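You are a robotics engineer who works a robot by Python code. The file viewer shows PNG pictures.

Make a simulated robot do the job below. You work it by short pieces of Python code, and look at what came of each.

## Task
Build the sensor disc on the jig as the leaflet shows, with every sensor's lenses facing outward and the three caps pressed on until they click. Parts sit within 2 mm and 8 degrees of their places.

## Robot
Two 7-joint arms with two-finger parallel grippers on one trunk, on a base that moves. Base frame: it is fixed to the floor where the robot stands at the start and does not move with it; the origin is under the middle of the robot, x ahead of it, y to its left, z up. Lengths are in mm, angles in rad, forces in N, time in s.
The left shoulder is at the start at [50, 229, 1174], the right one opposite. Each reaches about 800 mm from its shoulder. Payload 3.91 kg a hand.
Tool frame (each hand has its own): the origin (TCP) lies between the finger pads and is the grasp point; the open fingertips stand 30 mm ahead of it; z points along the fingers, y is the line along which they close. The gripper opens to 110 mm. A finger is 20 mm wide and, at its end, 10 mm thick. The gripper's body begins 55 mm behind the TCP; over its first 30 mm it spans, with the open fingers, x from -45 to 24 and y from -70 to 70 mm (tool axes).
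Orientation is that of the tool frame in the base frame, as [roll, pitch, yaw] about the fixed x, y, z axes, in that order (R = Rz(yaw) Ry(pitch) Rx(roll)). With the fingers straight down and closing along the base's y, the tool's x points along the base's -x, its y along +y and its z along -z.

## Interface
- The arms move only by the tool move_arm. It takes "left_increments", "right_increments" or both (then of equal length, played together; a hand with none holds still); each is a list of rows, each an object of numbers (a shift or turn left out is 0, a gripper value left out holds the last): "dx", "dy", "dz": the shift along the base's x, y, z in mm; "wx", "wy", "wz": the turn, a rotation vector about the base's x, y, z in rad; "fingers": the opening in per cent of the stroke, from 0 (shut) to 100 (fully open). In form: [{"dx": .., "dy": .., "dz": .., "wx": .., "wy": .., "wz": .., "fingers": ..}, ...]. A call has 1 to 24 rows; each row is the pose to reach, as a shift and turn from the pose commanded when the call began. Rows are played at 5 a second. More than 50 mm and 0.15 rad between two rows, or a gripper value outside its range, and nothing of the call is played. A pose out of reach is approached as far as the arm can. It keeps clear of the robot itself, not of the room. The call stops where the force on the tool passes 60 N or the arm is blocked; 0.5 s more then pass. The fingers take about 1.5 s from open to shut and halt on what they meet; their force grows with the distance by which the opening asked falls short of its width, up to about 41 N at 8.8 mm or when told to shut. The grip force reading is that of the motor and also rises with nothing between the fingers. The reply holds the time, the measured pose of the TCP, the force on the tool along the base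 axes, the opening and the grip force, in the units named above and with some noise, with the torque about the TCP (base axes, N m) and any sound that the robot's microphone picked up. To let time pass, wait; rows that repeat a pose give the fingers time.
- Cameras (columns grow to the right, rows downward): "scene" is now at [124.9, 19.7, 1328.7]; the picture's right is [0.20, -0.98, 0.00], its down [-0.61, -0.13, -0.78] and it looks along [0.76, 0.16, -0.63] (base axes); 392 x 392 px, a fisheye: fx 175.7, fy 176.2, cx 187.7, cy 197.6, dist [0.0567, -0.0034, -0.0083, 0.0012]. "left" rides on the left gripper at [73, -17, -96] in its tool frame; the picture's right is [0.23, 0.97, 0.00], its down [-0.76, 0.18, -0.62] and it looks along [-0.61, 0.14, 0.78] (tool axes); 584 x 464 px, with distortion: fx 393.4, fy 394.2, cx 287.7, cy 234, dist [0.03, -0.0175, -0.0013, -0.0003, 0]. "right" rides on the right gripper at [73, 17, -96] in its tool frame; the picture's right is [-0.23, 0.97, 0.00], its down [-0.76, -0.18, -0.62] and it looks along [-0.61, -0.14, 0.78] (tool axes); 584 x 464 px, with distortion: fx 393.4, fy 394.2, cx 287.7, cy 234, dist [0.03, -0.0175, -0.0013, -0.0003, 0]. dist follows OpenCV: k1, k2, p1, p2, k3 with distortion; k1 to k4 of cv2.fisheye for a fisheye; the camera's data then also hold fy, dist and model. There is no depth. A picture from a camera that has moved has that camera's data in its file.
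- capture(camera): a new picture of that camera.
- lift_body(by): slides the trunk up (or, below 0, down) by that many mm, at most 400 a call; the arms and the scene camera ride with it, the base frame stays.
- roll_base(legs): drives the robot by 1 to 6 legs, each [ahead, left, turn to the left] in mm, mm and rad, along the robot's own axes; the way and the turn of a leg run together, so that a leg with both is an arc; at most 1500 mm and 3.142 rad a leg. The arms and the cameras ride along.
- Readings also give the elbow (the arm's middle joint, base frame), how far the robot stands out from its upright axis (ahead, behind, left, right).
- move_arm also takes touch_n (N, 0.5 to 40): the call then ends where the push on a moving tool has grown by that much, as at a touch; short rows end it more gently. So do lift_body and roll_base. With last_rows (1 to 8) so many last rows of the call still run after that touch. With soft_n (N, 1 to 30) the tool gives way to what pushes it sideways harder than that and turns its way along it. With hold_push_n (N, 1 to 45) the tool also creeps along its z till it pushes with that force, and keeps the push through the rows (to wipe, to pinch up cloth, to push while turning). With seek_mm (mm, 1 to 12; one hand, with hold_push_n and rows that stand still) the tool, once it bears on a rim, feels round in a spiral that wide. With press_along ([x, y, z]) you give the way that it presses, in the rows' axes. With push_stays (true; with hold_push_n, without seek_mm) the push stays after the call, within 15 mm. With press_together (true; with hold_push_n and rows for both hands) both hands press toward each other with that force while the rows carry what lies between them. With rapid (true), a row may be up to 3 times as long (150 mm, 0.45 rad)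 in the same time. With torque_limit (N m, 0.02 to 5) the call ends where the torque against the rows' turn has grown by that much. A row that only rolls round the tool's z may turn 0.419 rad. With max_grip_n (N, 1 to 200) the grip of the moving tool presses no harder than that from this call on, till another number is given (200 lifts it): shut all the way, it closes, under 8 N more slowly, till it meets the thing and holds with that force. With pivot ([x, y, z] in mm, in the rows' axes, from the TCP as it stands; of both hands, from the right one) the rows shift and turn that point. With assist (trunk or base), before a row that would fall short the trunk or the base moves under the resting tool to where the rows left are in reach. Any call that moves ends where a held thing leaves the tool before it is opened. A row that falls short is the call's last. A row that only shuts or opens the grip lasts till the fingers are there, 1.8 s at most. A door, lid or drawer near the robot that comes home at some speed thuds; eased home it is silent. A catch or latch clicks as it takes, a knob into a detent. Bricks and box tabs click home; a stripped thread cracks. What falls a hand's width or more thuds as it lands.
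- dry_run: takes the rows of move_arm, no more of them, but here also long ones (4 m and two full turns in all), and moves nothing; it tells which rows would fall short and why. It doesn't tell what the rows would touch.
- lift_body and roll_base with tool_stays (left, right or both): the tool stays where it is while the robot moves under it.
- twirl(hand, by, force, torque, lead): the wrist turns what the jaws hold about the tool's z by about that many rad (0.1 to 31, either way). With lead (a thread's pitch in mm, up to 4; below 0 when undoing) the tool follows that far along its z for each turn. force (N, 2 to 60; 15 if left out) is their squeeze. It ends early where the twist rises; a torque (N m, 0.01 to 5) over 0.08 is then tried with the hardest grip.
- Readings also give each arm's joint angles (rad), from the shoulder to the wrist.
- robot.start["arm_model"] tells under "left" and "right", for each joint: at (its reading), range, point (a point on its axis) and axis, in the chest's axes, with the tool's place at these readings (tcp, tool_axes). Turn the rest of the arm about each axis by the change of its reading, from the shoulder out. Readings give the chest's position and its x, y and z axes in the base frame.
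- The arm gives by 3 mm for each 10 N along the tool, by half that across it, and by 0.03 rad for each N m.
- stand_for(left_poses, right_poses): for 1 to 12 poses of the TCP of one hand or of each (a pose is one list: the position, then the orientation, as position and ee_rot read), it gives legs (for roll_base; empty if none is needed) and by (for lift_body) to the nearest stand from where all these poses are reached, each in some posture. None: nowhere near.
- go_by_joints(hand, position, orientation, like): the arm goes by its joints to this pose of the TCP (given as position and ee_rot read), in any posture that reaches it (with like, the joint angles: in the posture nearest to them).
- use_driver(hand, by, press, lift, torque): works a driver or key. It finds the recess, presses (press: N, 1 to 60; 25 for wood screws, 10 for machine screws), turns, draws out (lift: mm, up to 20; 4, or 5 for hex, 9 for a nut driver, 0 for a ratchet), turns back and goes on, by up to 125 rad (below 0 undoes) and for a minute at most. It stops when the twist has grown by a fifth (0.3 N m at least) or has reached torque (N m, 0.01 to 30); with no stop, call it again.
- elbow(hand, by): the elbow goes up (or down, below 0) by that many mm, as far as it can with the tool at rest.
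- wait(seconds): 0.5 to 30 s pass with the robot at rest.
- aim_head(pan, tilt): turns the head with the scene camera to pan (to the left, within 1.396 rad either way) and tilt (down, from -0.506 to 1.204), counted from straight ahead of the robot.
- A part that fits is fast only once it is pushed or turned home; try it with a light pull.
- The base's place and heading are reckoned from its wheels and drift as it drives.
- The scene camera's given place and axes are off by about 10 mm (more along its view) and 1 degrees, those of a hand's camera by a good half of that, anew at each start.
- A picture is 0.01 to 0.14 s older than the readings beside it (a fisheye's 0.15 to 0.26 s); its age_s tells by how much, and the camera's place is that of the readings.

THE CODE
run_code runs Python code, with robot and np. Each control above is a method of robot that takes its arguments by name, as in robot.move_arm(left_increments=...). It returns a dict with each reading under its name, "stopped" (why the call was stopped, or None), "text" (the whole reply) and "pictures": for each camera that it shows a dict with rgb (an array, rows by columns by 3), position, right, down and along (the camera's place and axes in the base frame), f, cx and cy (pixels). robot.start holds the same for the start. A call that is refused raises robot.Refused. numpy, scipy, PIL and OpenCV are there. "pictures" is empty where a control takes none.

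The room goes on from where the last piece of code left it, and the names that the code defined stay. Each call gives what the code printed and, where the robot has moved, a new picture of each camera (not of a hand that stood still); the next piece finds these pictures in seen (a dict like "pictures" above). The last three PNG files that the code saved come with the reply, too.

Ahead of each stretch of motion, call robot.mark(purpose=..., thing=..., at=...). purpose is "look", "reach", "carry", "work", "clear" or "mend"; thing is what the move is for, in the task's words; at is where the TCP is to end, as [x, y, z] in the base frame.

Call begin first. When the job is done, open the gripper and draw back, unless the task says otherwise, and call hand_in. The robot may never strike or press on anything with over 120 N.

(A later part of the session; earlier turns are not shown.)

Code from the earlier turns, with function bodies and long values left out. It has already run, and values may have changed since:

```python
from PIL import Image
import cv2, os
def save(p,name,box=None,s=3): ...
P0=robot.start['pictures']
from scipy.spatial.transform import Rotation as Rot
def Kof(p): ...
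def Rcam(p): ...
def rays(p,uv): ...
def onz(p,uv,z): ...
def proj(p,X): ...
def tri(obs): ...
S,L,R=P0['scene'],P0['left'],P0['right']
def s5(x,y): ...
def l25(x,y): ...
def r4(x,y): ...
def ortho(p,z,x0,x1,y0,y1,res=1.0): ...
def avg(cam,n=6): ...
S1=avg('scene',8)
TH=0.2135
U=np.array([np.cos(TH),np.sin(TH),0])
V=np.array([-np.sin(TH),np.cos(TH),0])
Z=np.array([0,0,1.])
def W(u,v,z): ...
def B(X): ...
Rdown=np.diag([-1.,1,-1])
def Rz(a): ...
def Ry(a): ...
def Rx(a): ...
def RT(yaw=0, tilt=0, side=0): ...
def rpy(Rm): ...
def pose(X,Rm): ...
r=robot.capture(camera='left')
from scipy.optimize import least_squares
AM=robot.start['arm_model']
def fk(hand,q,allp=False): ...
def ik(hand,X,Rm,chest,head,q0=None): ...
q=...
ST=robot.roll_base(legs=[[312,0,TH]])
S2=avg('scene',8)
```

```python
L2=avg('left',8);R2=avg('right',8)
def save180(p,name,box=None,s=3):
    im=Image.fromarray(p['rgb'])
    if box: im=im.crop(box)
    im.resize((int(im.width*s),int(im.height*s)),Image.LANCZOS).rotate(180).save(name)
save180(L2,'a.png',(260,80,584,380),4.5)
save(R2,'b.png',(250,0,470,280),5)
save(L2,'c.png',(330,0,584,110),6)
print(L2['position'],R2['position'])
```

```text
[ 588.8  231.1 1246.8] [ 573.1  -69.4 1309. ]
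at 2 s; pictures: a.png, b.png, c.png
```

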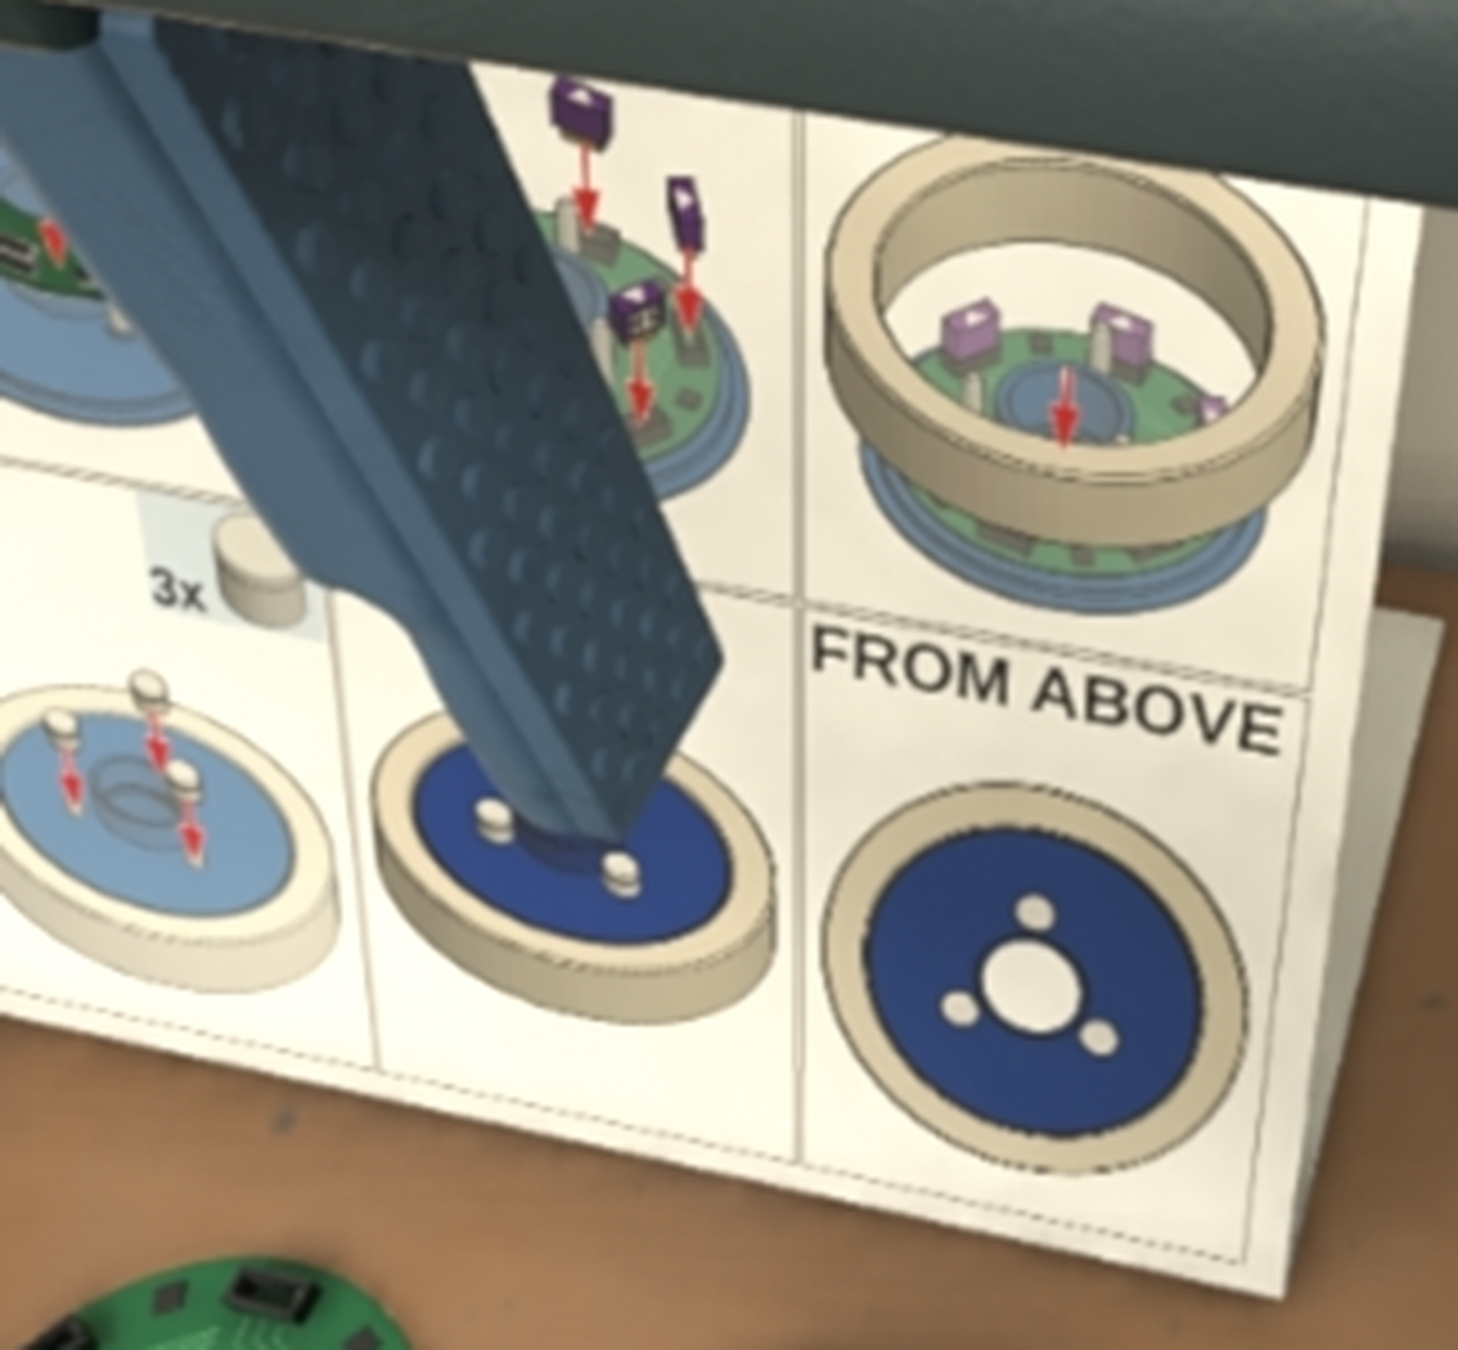

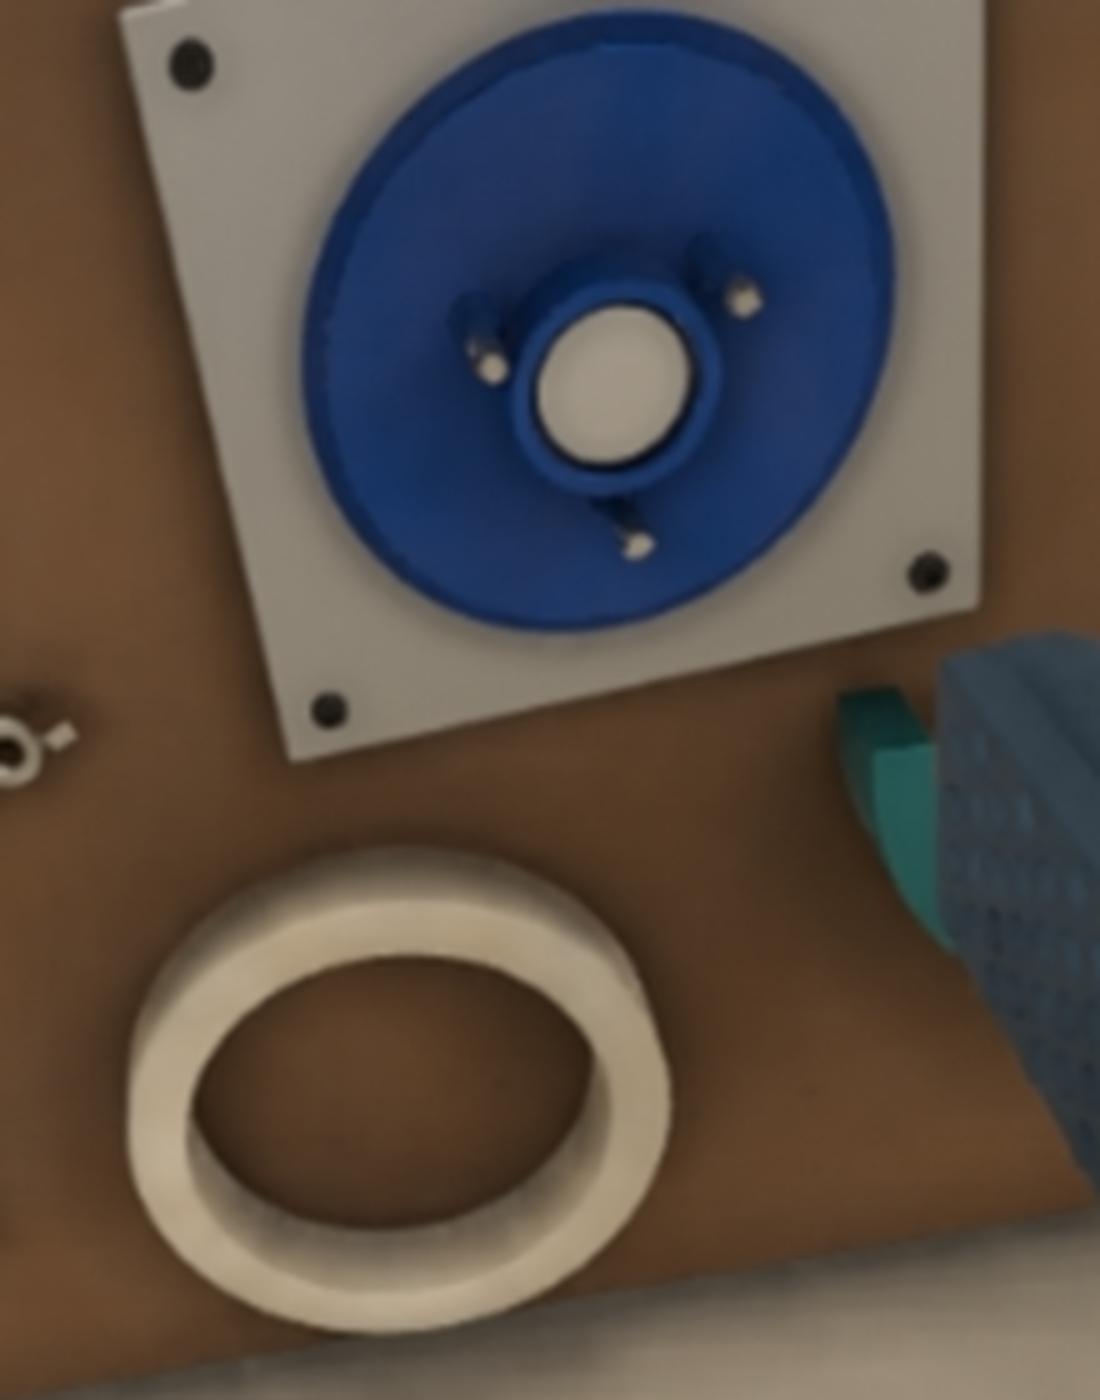

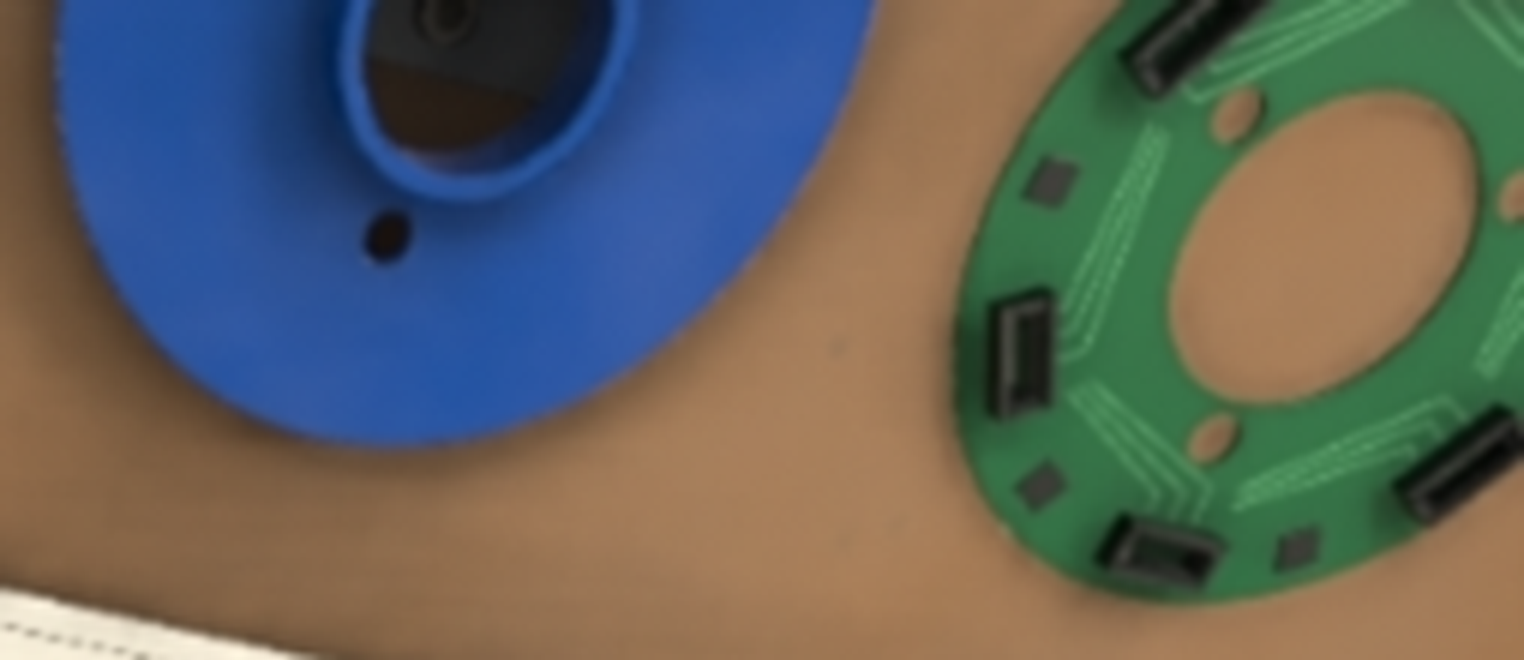

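```python
def px(x,y,box,s): return (box[0]+(x+.5)/s-.5,box[1]+(y+.5)/s-.5)
b2=(40,100)
X,e=tri([(S1,px(563,167,(0,110),8)),(S2,px(103,203,b2,4.5))]);print('leaf TL',B(X),e)
X,e=tri([(S1,px(1225,648,(0,110),8)),(S2,px(531,651,b2,4.5))]);print('leaf BR S',B(X),e)
X,e=tri([(L,l25(831,741)),(L2,(298.3,91.3))]);print('leaf BR L',B(X),e)
X,e=tri([(L,l25(465,751)),(L2,(70.5,44.5))]);print('BL bolt L',B(X),e)
X,e=tri([(R,r4(1033,447)),(R2,px(329,710,(250,0),5))]);print('BR bolt R',B(X),e)
X,e=tri([(R,r4(945,220)),(R2,px(191,63,(250,0),5))]);print('FR bolt R',B(X),e)
X,e=tri([(L2,(70.5,44.5)),(R2,px(929,572,(250,0),5))]);print('BL bolt LR',B(X),e)
for z in (860,):
    print(B(onz(R2,[px(*a,(250,0),5) for a in [(329,710),(191,63),(929,572)]],z+10)))
    print('pcb holes',B(onz(L2,[px(*a,(330,0),6) for a in [(1238,116),(1213,438),(1522,195),(1325,247),(955,350),(1170,603)]],z+2)))
    print('caps',B(onz(S2,[px(70,511,b2,4.5),px(91,452,b2,4.5)],z+4)))
```

```text
leaf TL [ 896.2   562.88 1137.51] [0.1, 0.1]
leaf BR S [739.64 139.07 877.24] [0.4, 0.4]
leaf BR L [748.73 140.04 866.61] [0.6, 0.6]
BL bolt L [751.07 -63.39 874.85] [0.1, 0.1]
BR bolt R [ 748.73 -204.46  882.87] [0.5, 0.5]
FR bolt R [ 613.62 -204.69  881.99] [0.3, 0.3]
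BL bolt LR [753.81 -65.82 869.89] [1.0, 1.0]
[[ 754.9  -205.46  870.  ]
 [ 615.54 -205.44  870.  ]
 [ 754.88  -65.91  870.  ]]
pcb holes [[646.47 326.21 862.  ]
 [686.95 349.36 862.  ]
 [646.74 373.11 862.  ]
 [659.12 349.26 862.  ]
 [683.75 303.32 862.  ]
 [711.42 358.01 862.  ]]
caps [[782.28 655.12 864.  ]
 [866.75 703.42 864.  ]]
at 2 s; pictures: none, as the robot has not moved
```

```python
def Rof(st,h): return Rot.from_euler('xyz',st[h+'_ee_rot']).as_matrix()
def Xof(st,h): return np.array(st[h+'_position'],float)
CAMT={'left':(np.array([73,-17,-96.]),),'right':(np.array([73,17,-96.]),)}
def mkrows(X0,R0,wps,f0=None,step=38,astep=0.13,nmin=2,ease=True):
    """wps: list of (X,R[,fingers]); smooth path through waypoints"""
    Xs=[np.array(X0,float)]+[np.array(w[0],float) for w in wps]; Rs=[R0]+[w[1] for w in wps]
    seg=[max(np.linalg.norm(Xs[i+1]-Xs[i])/step,Rot.from_matrix(Rs[i+1]@Rs[i].T).magnitude()/astep,1e-6) for i in range(len(wps))]
    cum=np.r_[0,np.cumsum(seg)]; T=cum[-1]
    if ease and T>2:
        n=int(np.ceil(T+1.0)); w=np.ones(n); w[0]=.55; w[-1]=.45
    else:
        n=max(nmin,int(np.ceil(T))); w=np.ones(n)
    ts=np.cumsum(w)/w.sum()*T
    out=[]
    for t in ts:
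        i=min(np.searchsorted(cum,t-1e-9)-1,len(wps)-1); i=max(i,0); a=min((t-cum[i])/seg[i],1)
        X=Xs[i]+(Xs[i+1]-Xs[i])*a
        Rm=Rot.from_rotvec(Rot.from_matrix(Rs[i+1]@Rs[i].T).as_rotvec()*a).as_matrix()@Rs[i]
        f=wps[i][2] if len(wps[i])>2 else None
        out.append((X,Rm,f))
    return out
def torows(path,X0,R0):
    rows=[]
    for X,Rm,f in path:
        d=X-X0; w=Rot.from_matrix(Rm@R0.T).as_rotvec()
        r=dict(dx=float(d[0]),dy=float(d[1]),dz=float(d[2]),wx=float(w[0]),wy=float(w[1]),wz=float(w[2]))
        if f is not None: r['fingers']=float(np.clip(f/1.1,0,100))
        rows.append(r)
    return rows
CMD={h:(Xof(ST,h),Rof(ST,h)) for h in('left','right')}
def dry(h,wps,**k):
    X0,R0=CMD[h]; path=mkrows(X0,R0,wps,**k)
    if len(path)>24: path=[path[int(round(i))] for i in np.linspace(0,len(path)-1,24)]
    r=robot.dry_run(**{h+'_increments':torows(path,X0,R0)}); print(r['text']); return r
def show(h,st=None):
    st=st or ST
    Rm=Rz(-TH)@Rof(st,h)@Rdown
    print(h,'t',st['t'],'pos',B(Xof(st,h)),'cmd',B(CMD[h][0]),'ypr',np.degrees(Rot.from_matrix(Rm).as_euler('ZYX')),'F',B(st[h+'_contact_force']),'T',B(st[h+'_torque']),'w',st[h+'_grip_width'],'gf',st[h+'_grip_force'],'stop',st['stopped'])
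    ex=[l for l in st['text'].split('\n') if not l.startswith(('left_','right_','t:','trunk','robot x','stands','chest','head pan'))]
    if ex: print('   ',ex)
def go(h,wps,step=38,astep=0.13,nmin=2,hold=0,ease=True,quiet=False,**kw):
    global ST
    X0,R0=CMD[h]; path=mkrows(X0,R0,wps,step=step,astep=astep,nmin=nmin,ease=ease); path+= [path[-1]]*hold
    nch=int(np.ceil(len(path)/24)); per=int(np.ceil(len(path)/nch))
    for c in range(nch):
        ch=path[c*per:(c+1)*per]; X0,R0=CMD[h]
        ST=robot.move_arm(**{h+'_increments':torows(ch,X0,R0)},**kw)
        if ST['stopped']:
            CMD[h]=(Xof(ST,h),Rof(ST,h)); break
        CMD[h]=(ch[-1][0],ch[-1][1])
    if not quiet or ST['stopped']: show(h)
    return ST
dry('left',[(W(604,372,1115),RT(0,0.58))])
print(ik('left',W(604,372,1115),RT(0,0.58),np.array(ST['chest position']),0.202))
```

```text
every row is in reach
(array([ 1.61,  2.06, -1.14,  2.44, -1.46,  1.35, -2.71]), 0.03431901583275074)
at 2 s; pictures: scene
```

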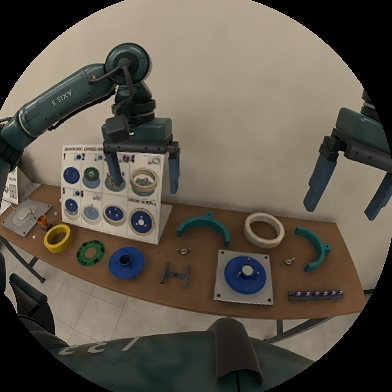

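```python
def mark(p,t,X): robot.mark(purpose=p,thing=t,at=[round(float(a),1) for a in X])
X=W(618,375,1112)
mark("look","leaflet, on the way to the circuit board",X)
go('left',[(X,RT(0,0.55))])
L3=avg('left',8);S3=avg('scene',8)
save180(L3,'a.png',(40,0,584,380),3)
save(S3,'b.png',(0,130,200,290),7)
print(ST['left_joint angles'])
```

```text
left t 4.4 pos [ 620.24  376.43 1112.1 ] cmd [ 618.  375. 1112.] ypr [  0.29 -31.63  -0.21] F [-0.82  0.48 -0.6 ] T [-0.   -0.01  0.  ] w 110.1 gf 0.1 stop None
    ["left joints allow a turn about the tool's z of: [0.175, -5.585]"]
[1.932, 1.955, -1.405, 2.389, -1.536, 1.513, -2.688]
at 4 s; pictures: scene, left, a.png, b.png
```

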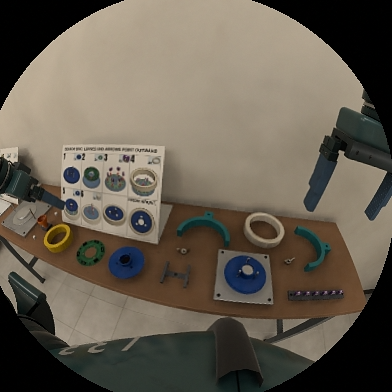

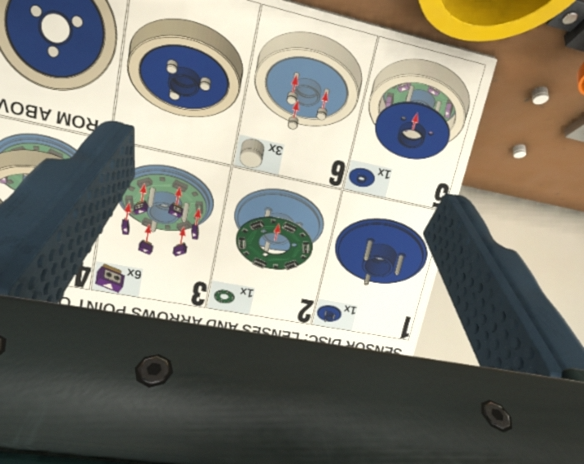

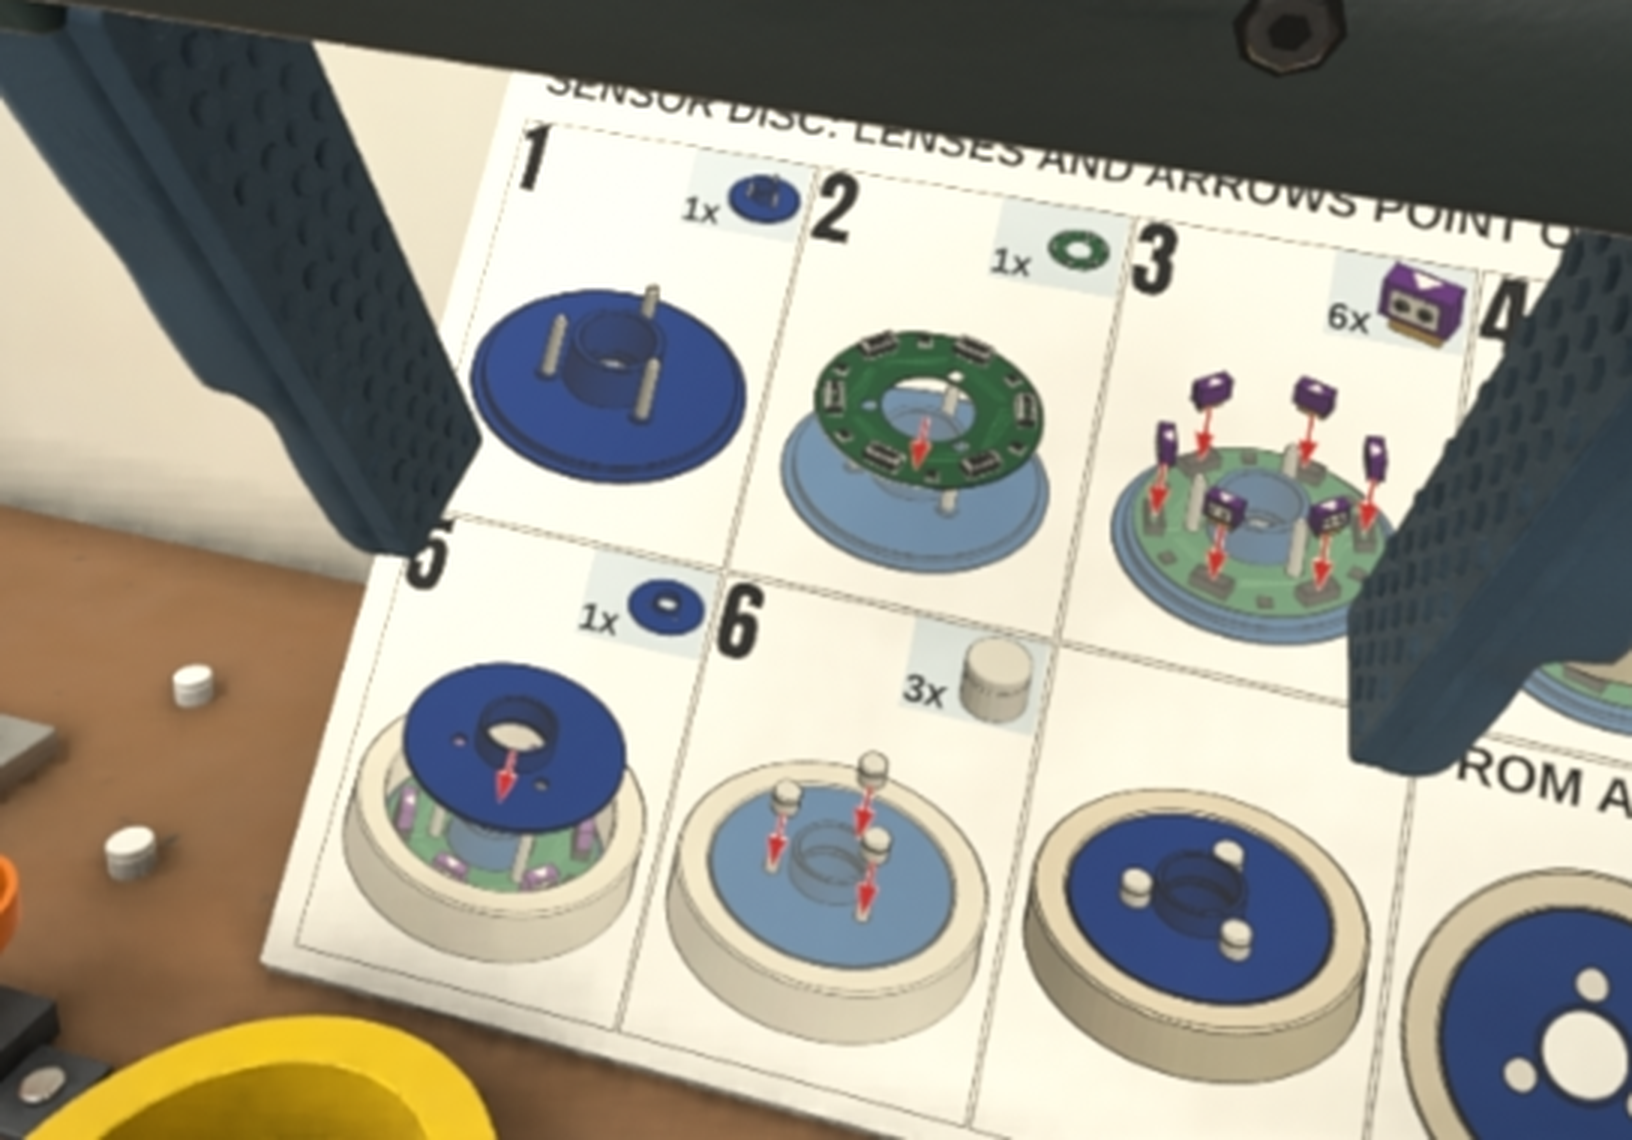

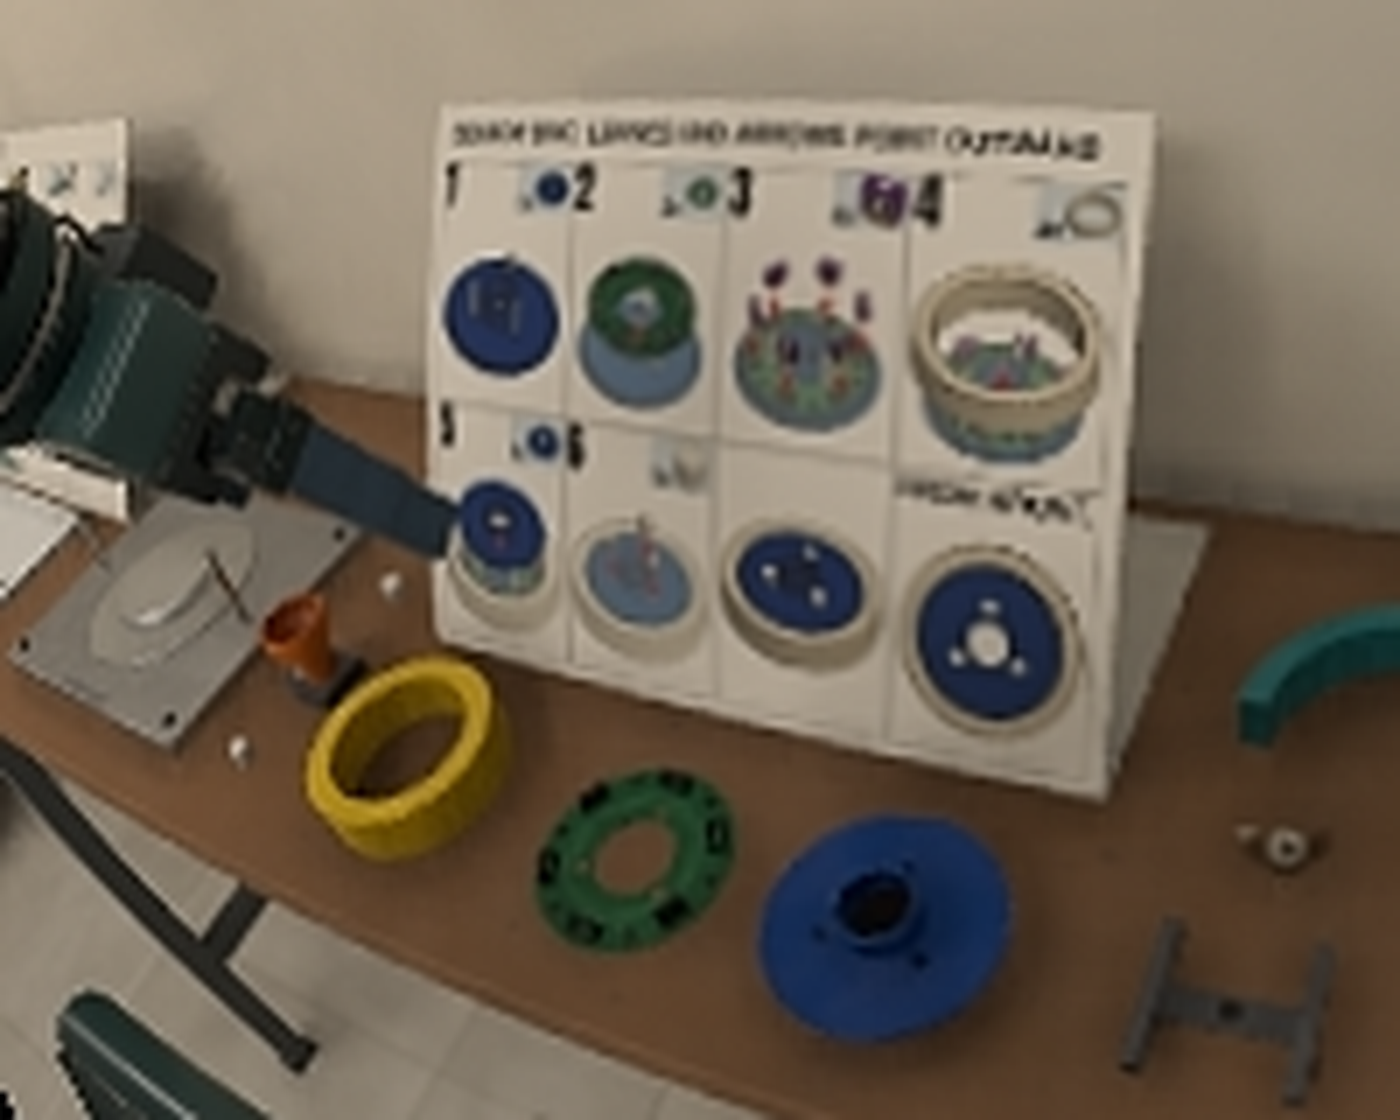

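```python
save180(L3,'a.png',(85,155,335,315),6.5)
save180(L3,'b.png',(120,10,480,200),4.5)
save(R2,'c.png',(45,25,245,115),8)
```

```text
at 4 s; pictures: a.png, b.png, c.png
```

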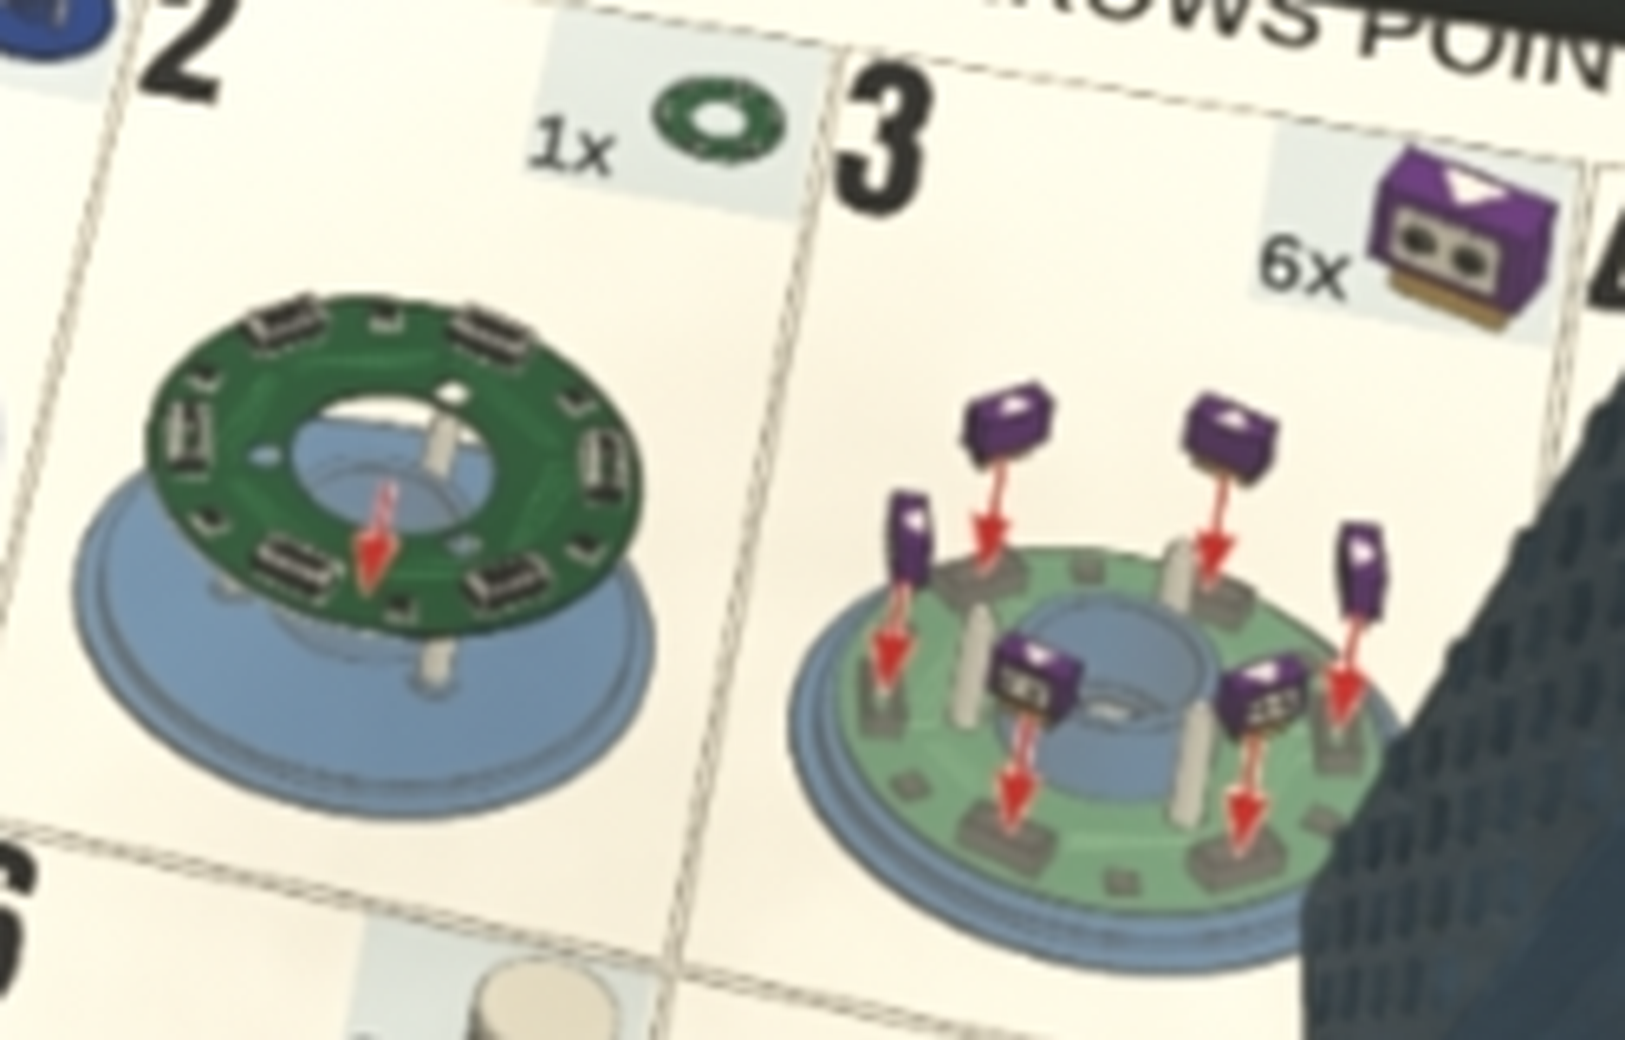

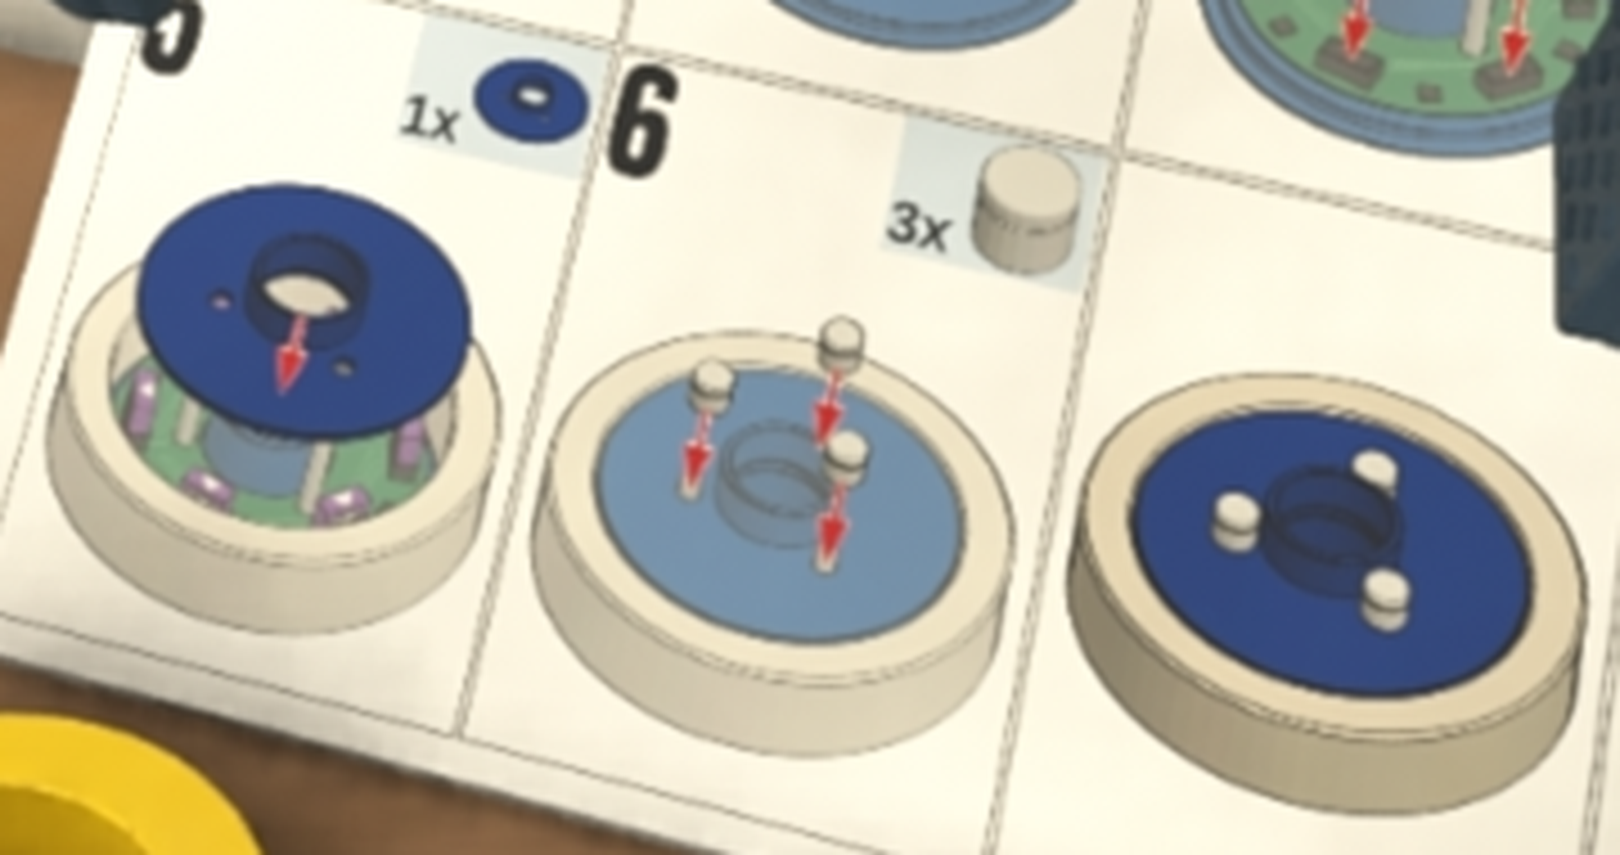

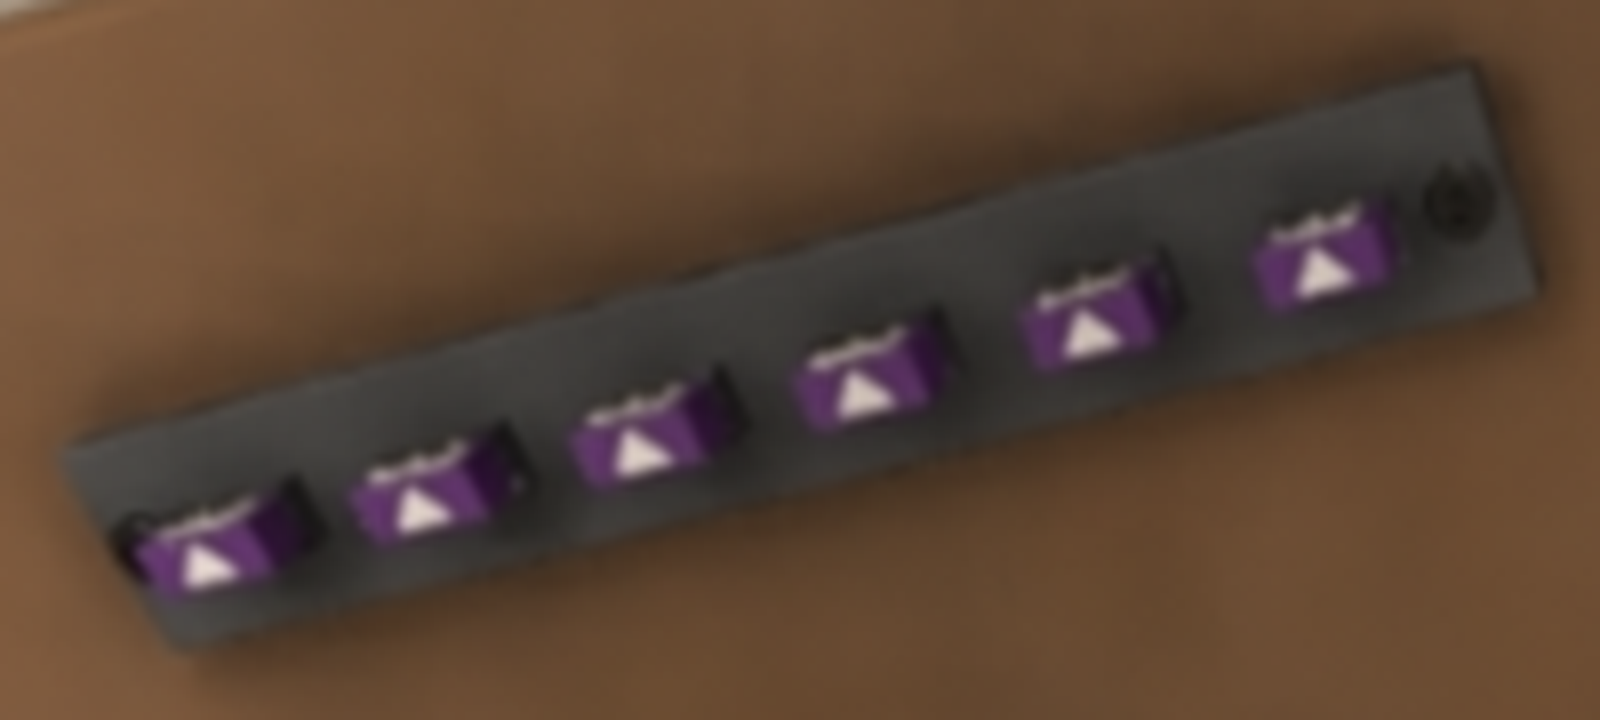

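```python
def camnom(h):
    s=1 if h=='left' else -1
    # exact nominal from start data
    p=P0[h]; Rt=Rof(robot.start,h)
    return Rt.T@(p['position']-Xof(robot.start,h)), Rt.T@Rcam(p)
for h in('left','right'): print(camnom(h))
print(Rof(ST,'left').T@(L3['position']-Xof(ST,'left')), Rof(ST,'left').T@Rcam(L3))
print(ST['pictures']['left']['position'],L3['position'])
def toolpic(h,p,cal=None):
    t,Rc=cal or camnom(h)
    q=dict(p);q['position']=t;q['right'],q['down'],q['along']=Rc.T;return q
def draw(p,pts,name,box,s,lines=None,col=(255,0,0),rot=False,gain=1.0):
    rgb=p['rgb'] if gain==1 else np.clip(255*(p['rgb']/255.)**(1/gain),0,255).astype(np.uint8)
    im=np.array(Image.fromarray(rgb).crop(box).resize((int((box[2]-box[0])*s),int((box[3]-box[1])*s)),Image.BICUBIC))
    def m(X): return (proj(p,np.array(X).reshape(-1,3))-np.array(box[:2])+.5)*s-.5
    if pts is not None and len(pts):
        for a in m(pts): cv2.drawMarker(im,(int(round(a[0])),int(round(a[1]))),col,cv2.MARKER_CROSS,11,1)
    for l in lines or []:
        c=col
        if isinstance(l,tuple): l,c=l
        cv2.polylines(im,[np.round(m(l)*16).astype(np.int32)],False,c,1,cv2.LINE_AA,4)
    if rot: im=im[::-1,::-1]
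    if name: Image.fromarray(im).save(name)
    return im
def fl(w): return [np.array([[10,s*w/2,-20],[10,s*w/2,30],[-10,s*w/2,30],[-10,s*w/2,-20]]) for s in(1,-1)]
q=toolpic('left',L)
a=draw(q,None,None,(30,100,160,260),6,fl(110));b=draw(q,None,None,(410,180,540,340),6,fl(110))
Image.fromarray(np.hstack([a,b])).save('a.png')
q=toolpic('right',R)
a=draw(q,None,None,(30,180,160,340),6,fl(110));b=draw(q,None,None,(410,110,540,270),6,fl(110))
Image.fromarray(np.hstack([a,b])).save('b.png')
```

```text
(array([ 71.43, -18.1 , -94.73]), array([[ 0.23, -0.76, -0.61],
       [ 0.97,  0.18,  0.14],
       [ 0.  , -0.62,  0.78]]))
(array([ 72.  ,  17.81, -95.86]), array([[-0.22, -0.76, -0.61],
       [ 0.97, -0.18, -0.14],
       [ 0.  , -0.62,  0.78]]))
[ 73.26 -17.32 -94.85] [[ 0.23 -0.76 -0.61]
 [ 0.97  0.18  0.14]
 [-0.   -0.62  0.78]]
Traceback (most recent call last):
  File "code12", line 9, in <module>
    print(ST['pictures']['left']['position'],L3['position'])
          ~~~~~~~~~~~~~~^^^^^^^^
KeyError: 'left'
at 4 s; pictures: none, as the robot has not moved
```

```python
for i in range(3):
    r=robot.capture(camera='right'); p=r['pictures']['right']; print(p['position'],np.array(p['along'])*100,np.array(p['right'])*100,r['taken'],p['age_s'])
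print(R2['position'],R2['along']*100,R2['right']*100)
print(seen['left']['position'] if 'left' in seen else None,L3['position'])
print(S2['position'],S3['position'],S2['along']*100,S3['along']*100)
def camnom(h):
    s=1 if h=='left' else -1
    r=np.array([s*0.2268,0.9739,0]); a=np.array([-0.6066,s*0.1412,0.7823]); r/=np.linalg.norm(r); a-=r*(a@r); a/=np.linalg.norm(a)
    return np.array([73,-s*17,-96.]), np.array([r,np.cross(a,r),a]).T
def toolof(p,h):
    t,Rc=camnom(h); Rt=Rcam(p)@Rc.T; return p['position']-Rt@t,Rt
def ypr(Rt): return np.degrees(Rot.from_matrix(Rz(-TH)@Rt@Rdown).as_euler('ZYX'))
for p,h in[(L,'left'),(L2,'left'),(L3,'left'),(R,'right'),(R2,'right')]:
    X,Rt=toolof(p,h); print(h,X,B(X),ypr(Rt))
def toolpic(h,p,cal=None):
    t,Rc=cal or camnom(h)
    q=dict(p);q['position']=t;q['right'],q['down'],q['along']=Rc.T;return q
def draw(p,pts,name,box,s,lines=None,col=(255,0,0),rot=False,gain=1.0):
    rgb=p['rgb'] if gain==1 else np.clip(255*(p['rgb']/255.)**(1/gain),0,255).astype(np.uint8)
    im=np.array(Image.fromarray(rgb).crop(box).resize((int((box[2]-box[0])*s),int((box[3]-box[1])*s)),Image.BICUBIC))
    def m(X): return (proj(p,np.array(X).reshape(-1,3))-np.array(box[:2])+.5)*s-.5
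    if pts is not None and len(pts):
        for a in m(pts): cv2.drawMarker(im,(int(round(a[0])),int(round(a[1]))),col,cv2.MARKER_CROSS,11,1)
    for l in lines or []:
        c=col
        if isinstance(l,tuple): l,c=l
        cv2.polylines(im,[np.round(m(l)*16).astype(np.int32)],False,c,1,cv2.LINE_AA,4)
    if rot: im=im[::-1,::-1]
    if name: Image.fromarray(im).save(name)
    return im
def fl(w): return [np.array([[10,s*w/2,-20],[10,s*w/2,30],[-10,s*w/2,30],[-10,s*w/2,-20]]) for s in(1,-1)]
q=toolpic('left',L)
a=draw(q,None,None,(30,100,160,260),6,fl(110));b=draw(q,None,None,(410,180,540,340),6,fl(110))
Image.fromarray(np.hstack([a,b])).save('a.png')
q=toolpic('right',R)
a=draw(q,None,None,(30,180,160,340),6,fl(110));b=draw(q,None,None,(410,110,540,270),6,fl(110))
Image.fromarray(np.hstack([a,b])).save('b.png')
```

```text
[ 574.1  -69.3 1307.8] [ 62.25  -1.58 -78.25] [ 2.74 99.96  0.17]  0.026
[ 574.1  -69.3 1307.8] [ 62.25  -1.58 -78.25] [ 2.74 99.96  0.17]  0.026
[ 574.1  -69.3 1307.8] [ 62.25  -1.58 -78.25] [ 2.74 99.96  0.17]  0.026
[ 573.1  -69.4 1309. ] [ 62.15  -1.5  -78.32] [ 2.64 99.96  0.19]
[ 420.6  458.4 1154.5] [ 420.6  458.4 1154.5]
[ 428.4   75.2 1328.8] [ 429.5   75.7 1327.9] [ 71.74  30.78 -62.49] [ 71.7   30.76 -62.55]
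left [ 385.94  157.82 1149.43] [ 410.62   72.46 1149.43] [-12.15  -0.1    0.01]
left [ 657.01  262.69 1150.97] [ 697.75  117.52 1150.97] [-0.53 -0.12  0.06]
left [ 526.86  499.21 1111.16] [ 620.67  376.25 1111.16] [  0.35 -31.71  -0.19]
right [ 311.27 -167.55 1211.88] [ 268.71 -229.7  1211.88] [-12.16   0.09   0.03]
right [ 647.89  -71.2  1212.89] [ 618.09 -206.86 1212.89] [-0.64  0.06  0.12]
at 4 s; pictures: a.png, b.png
```

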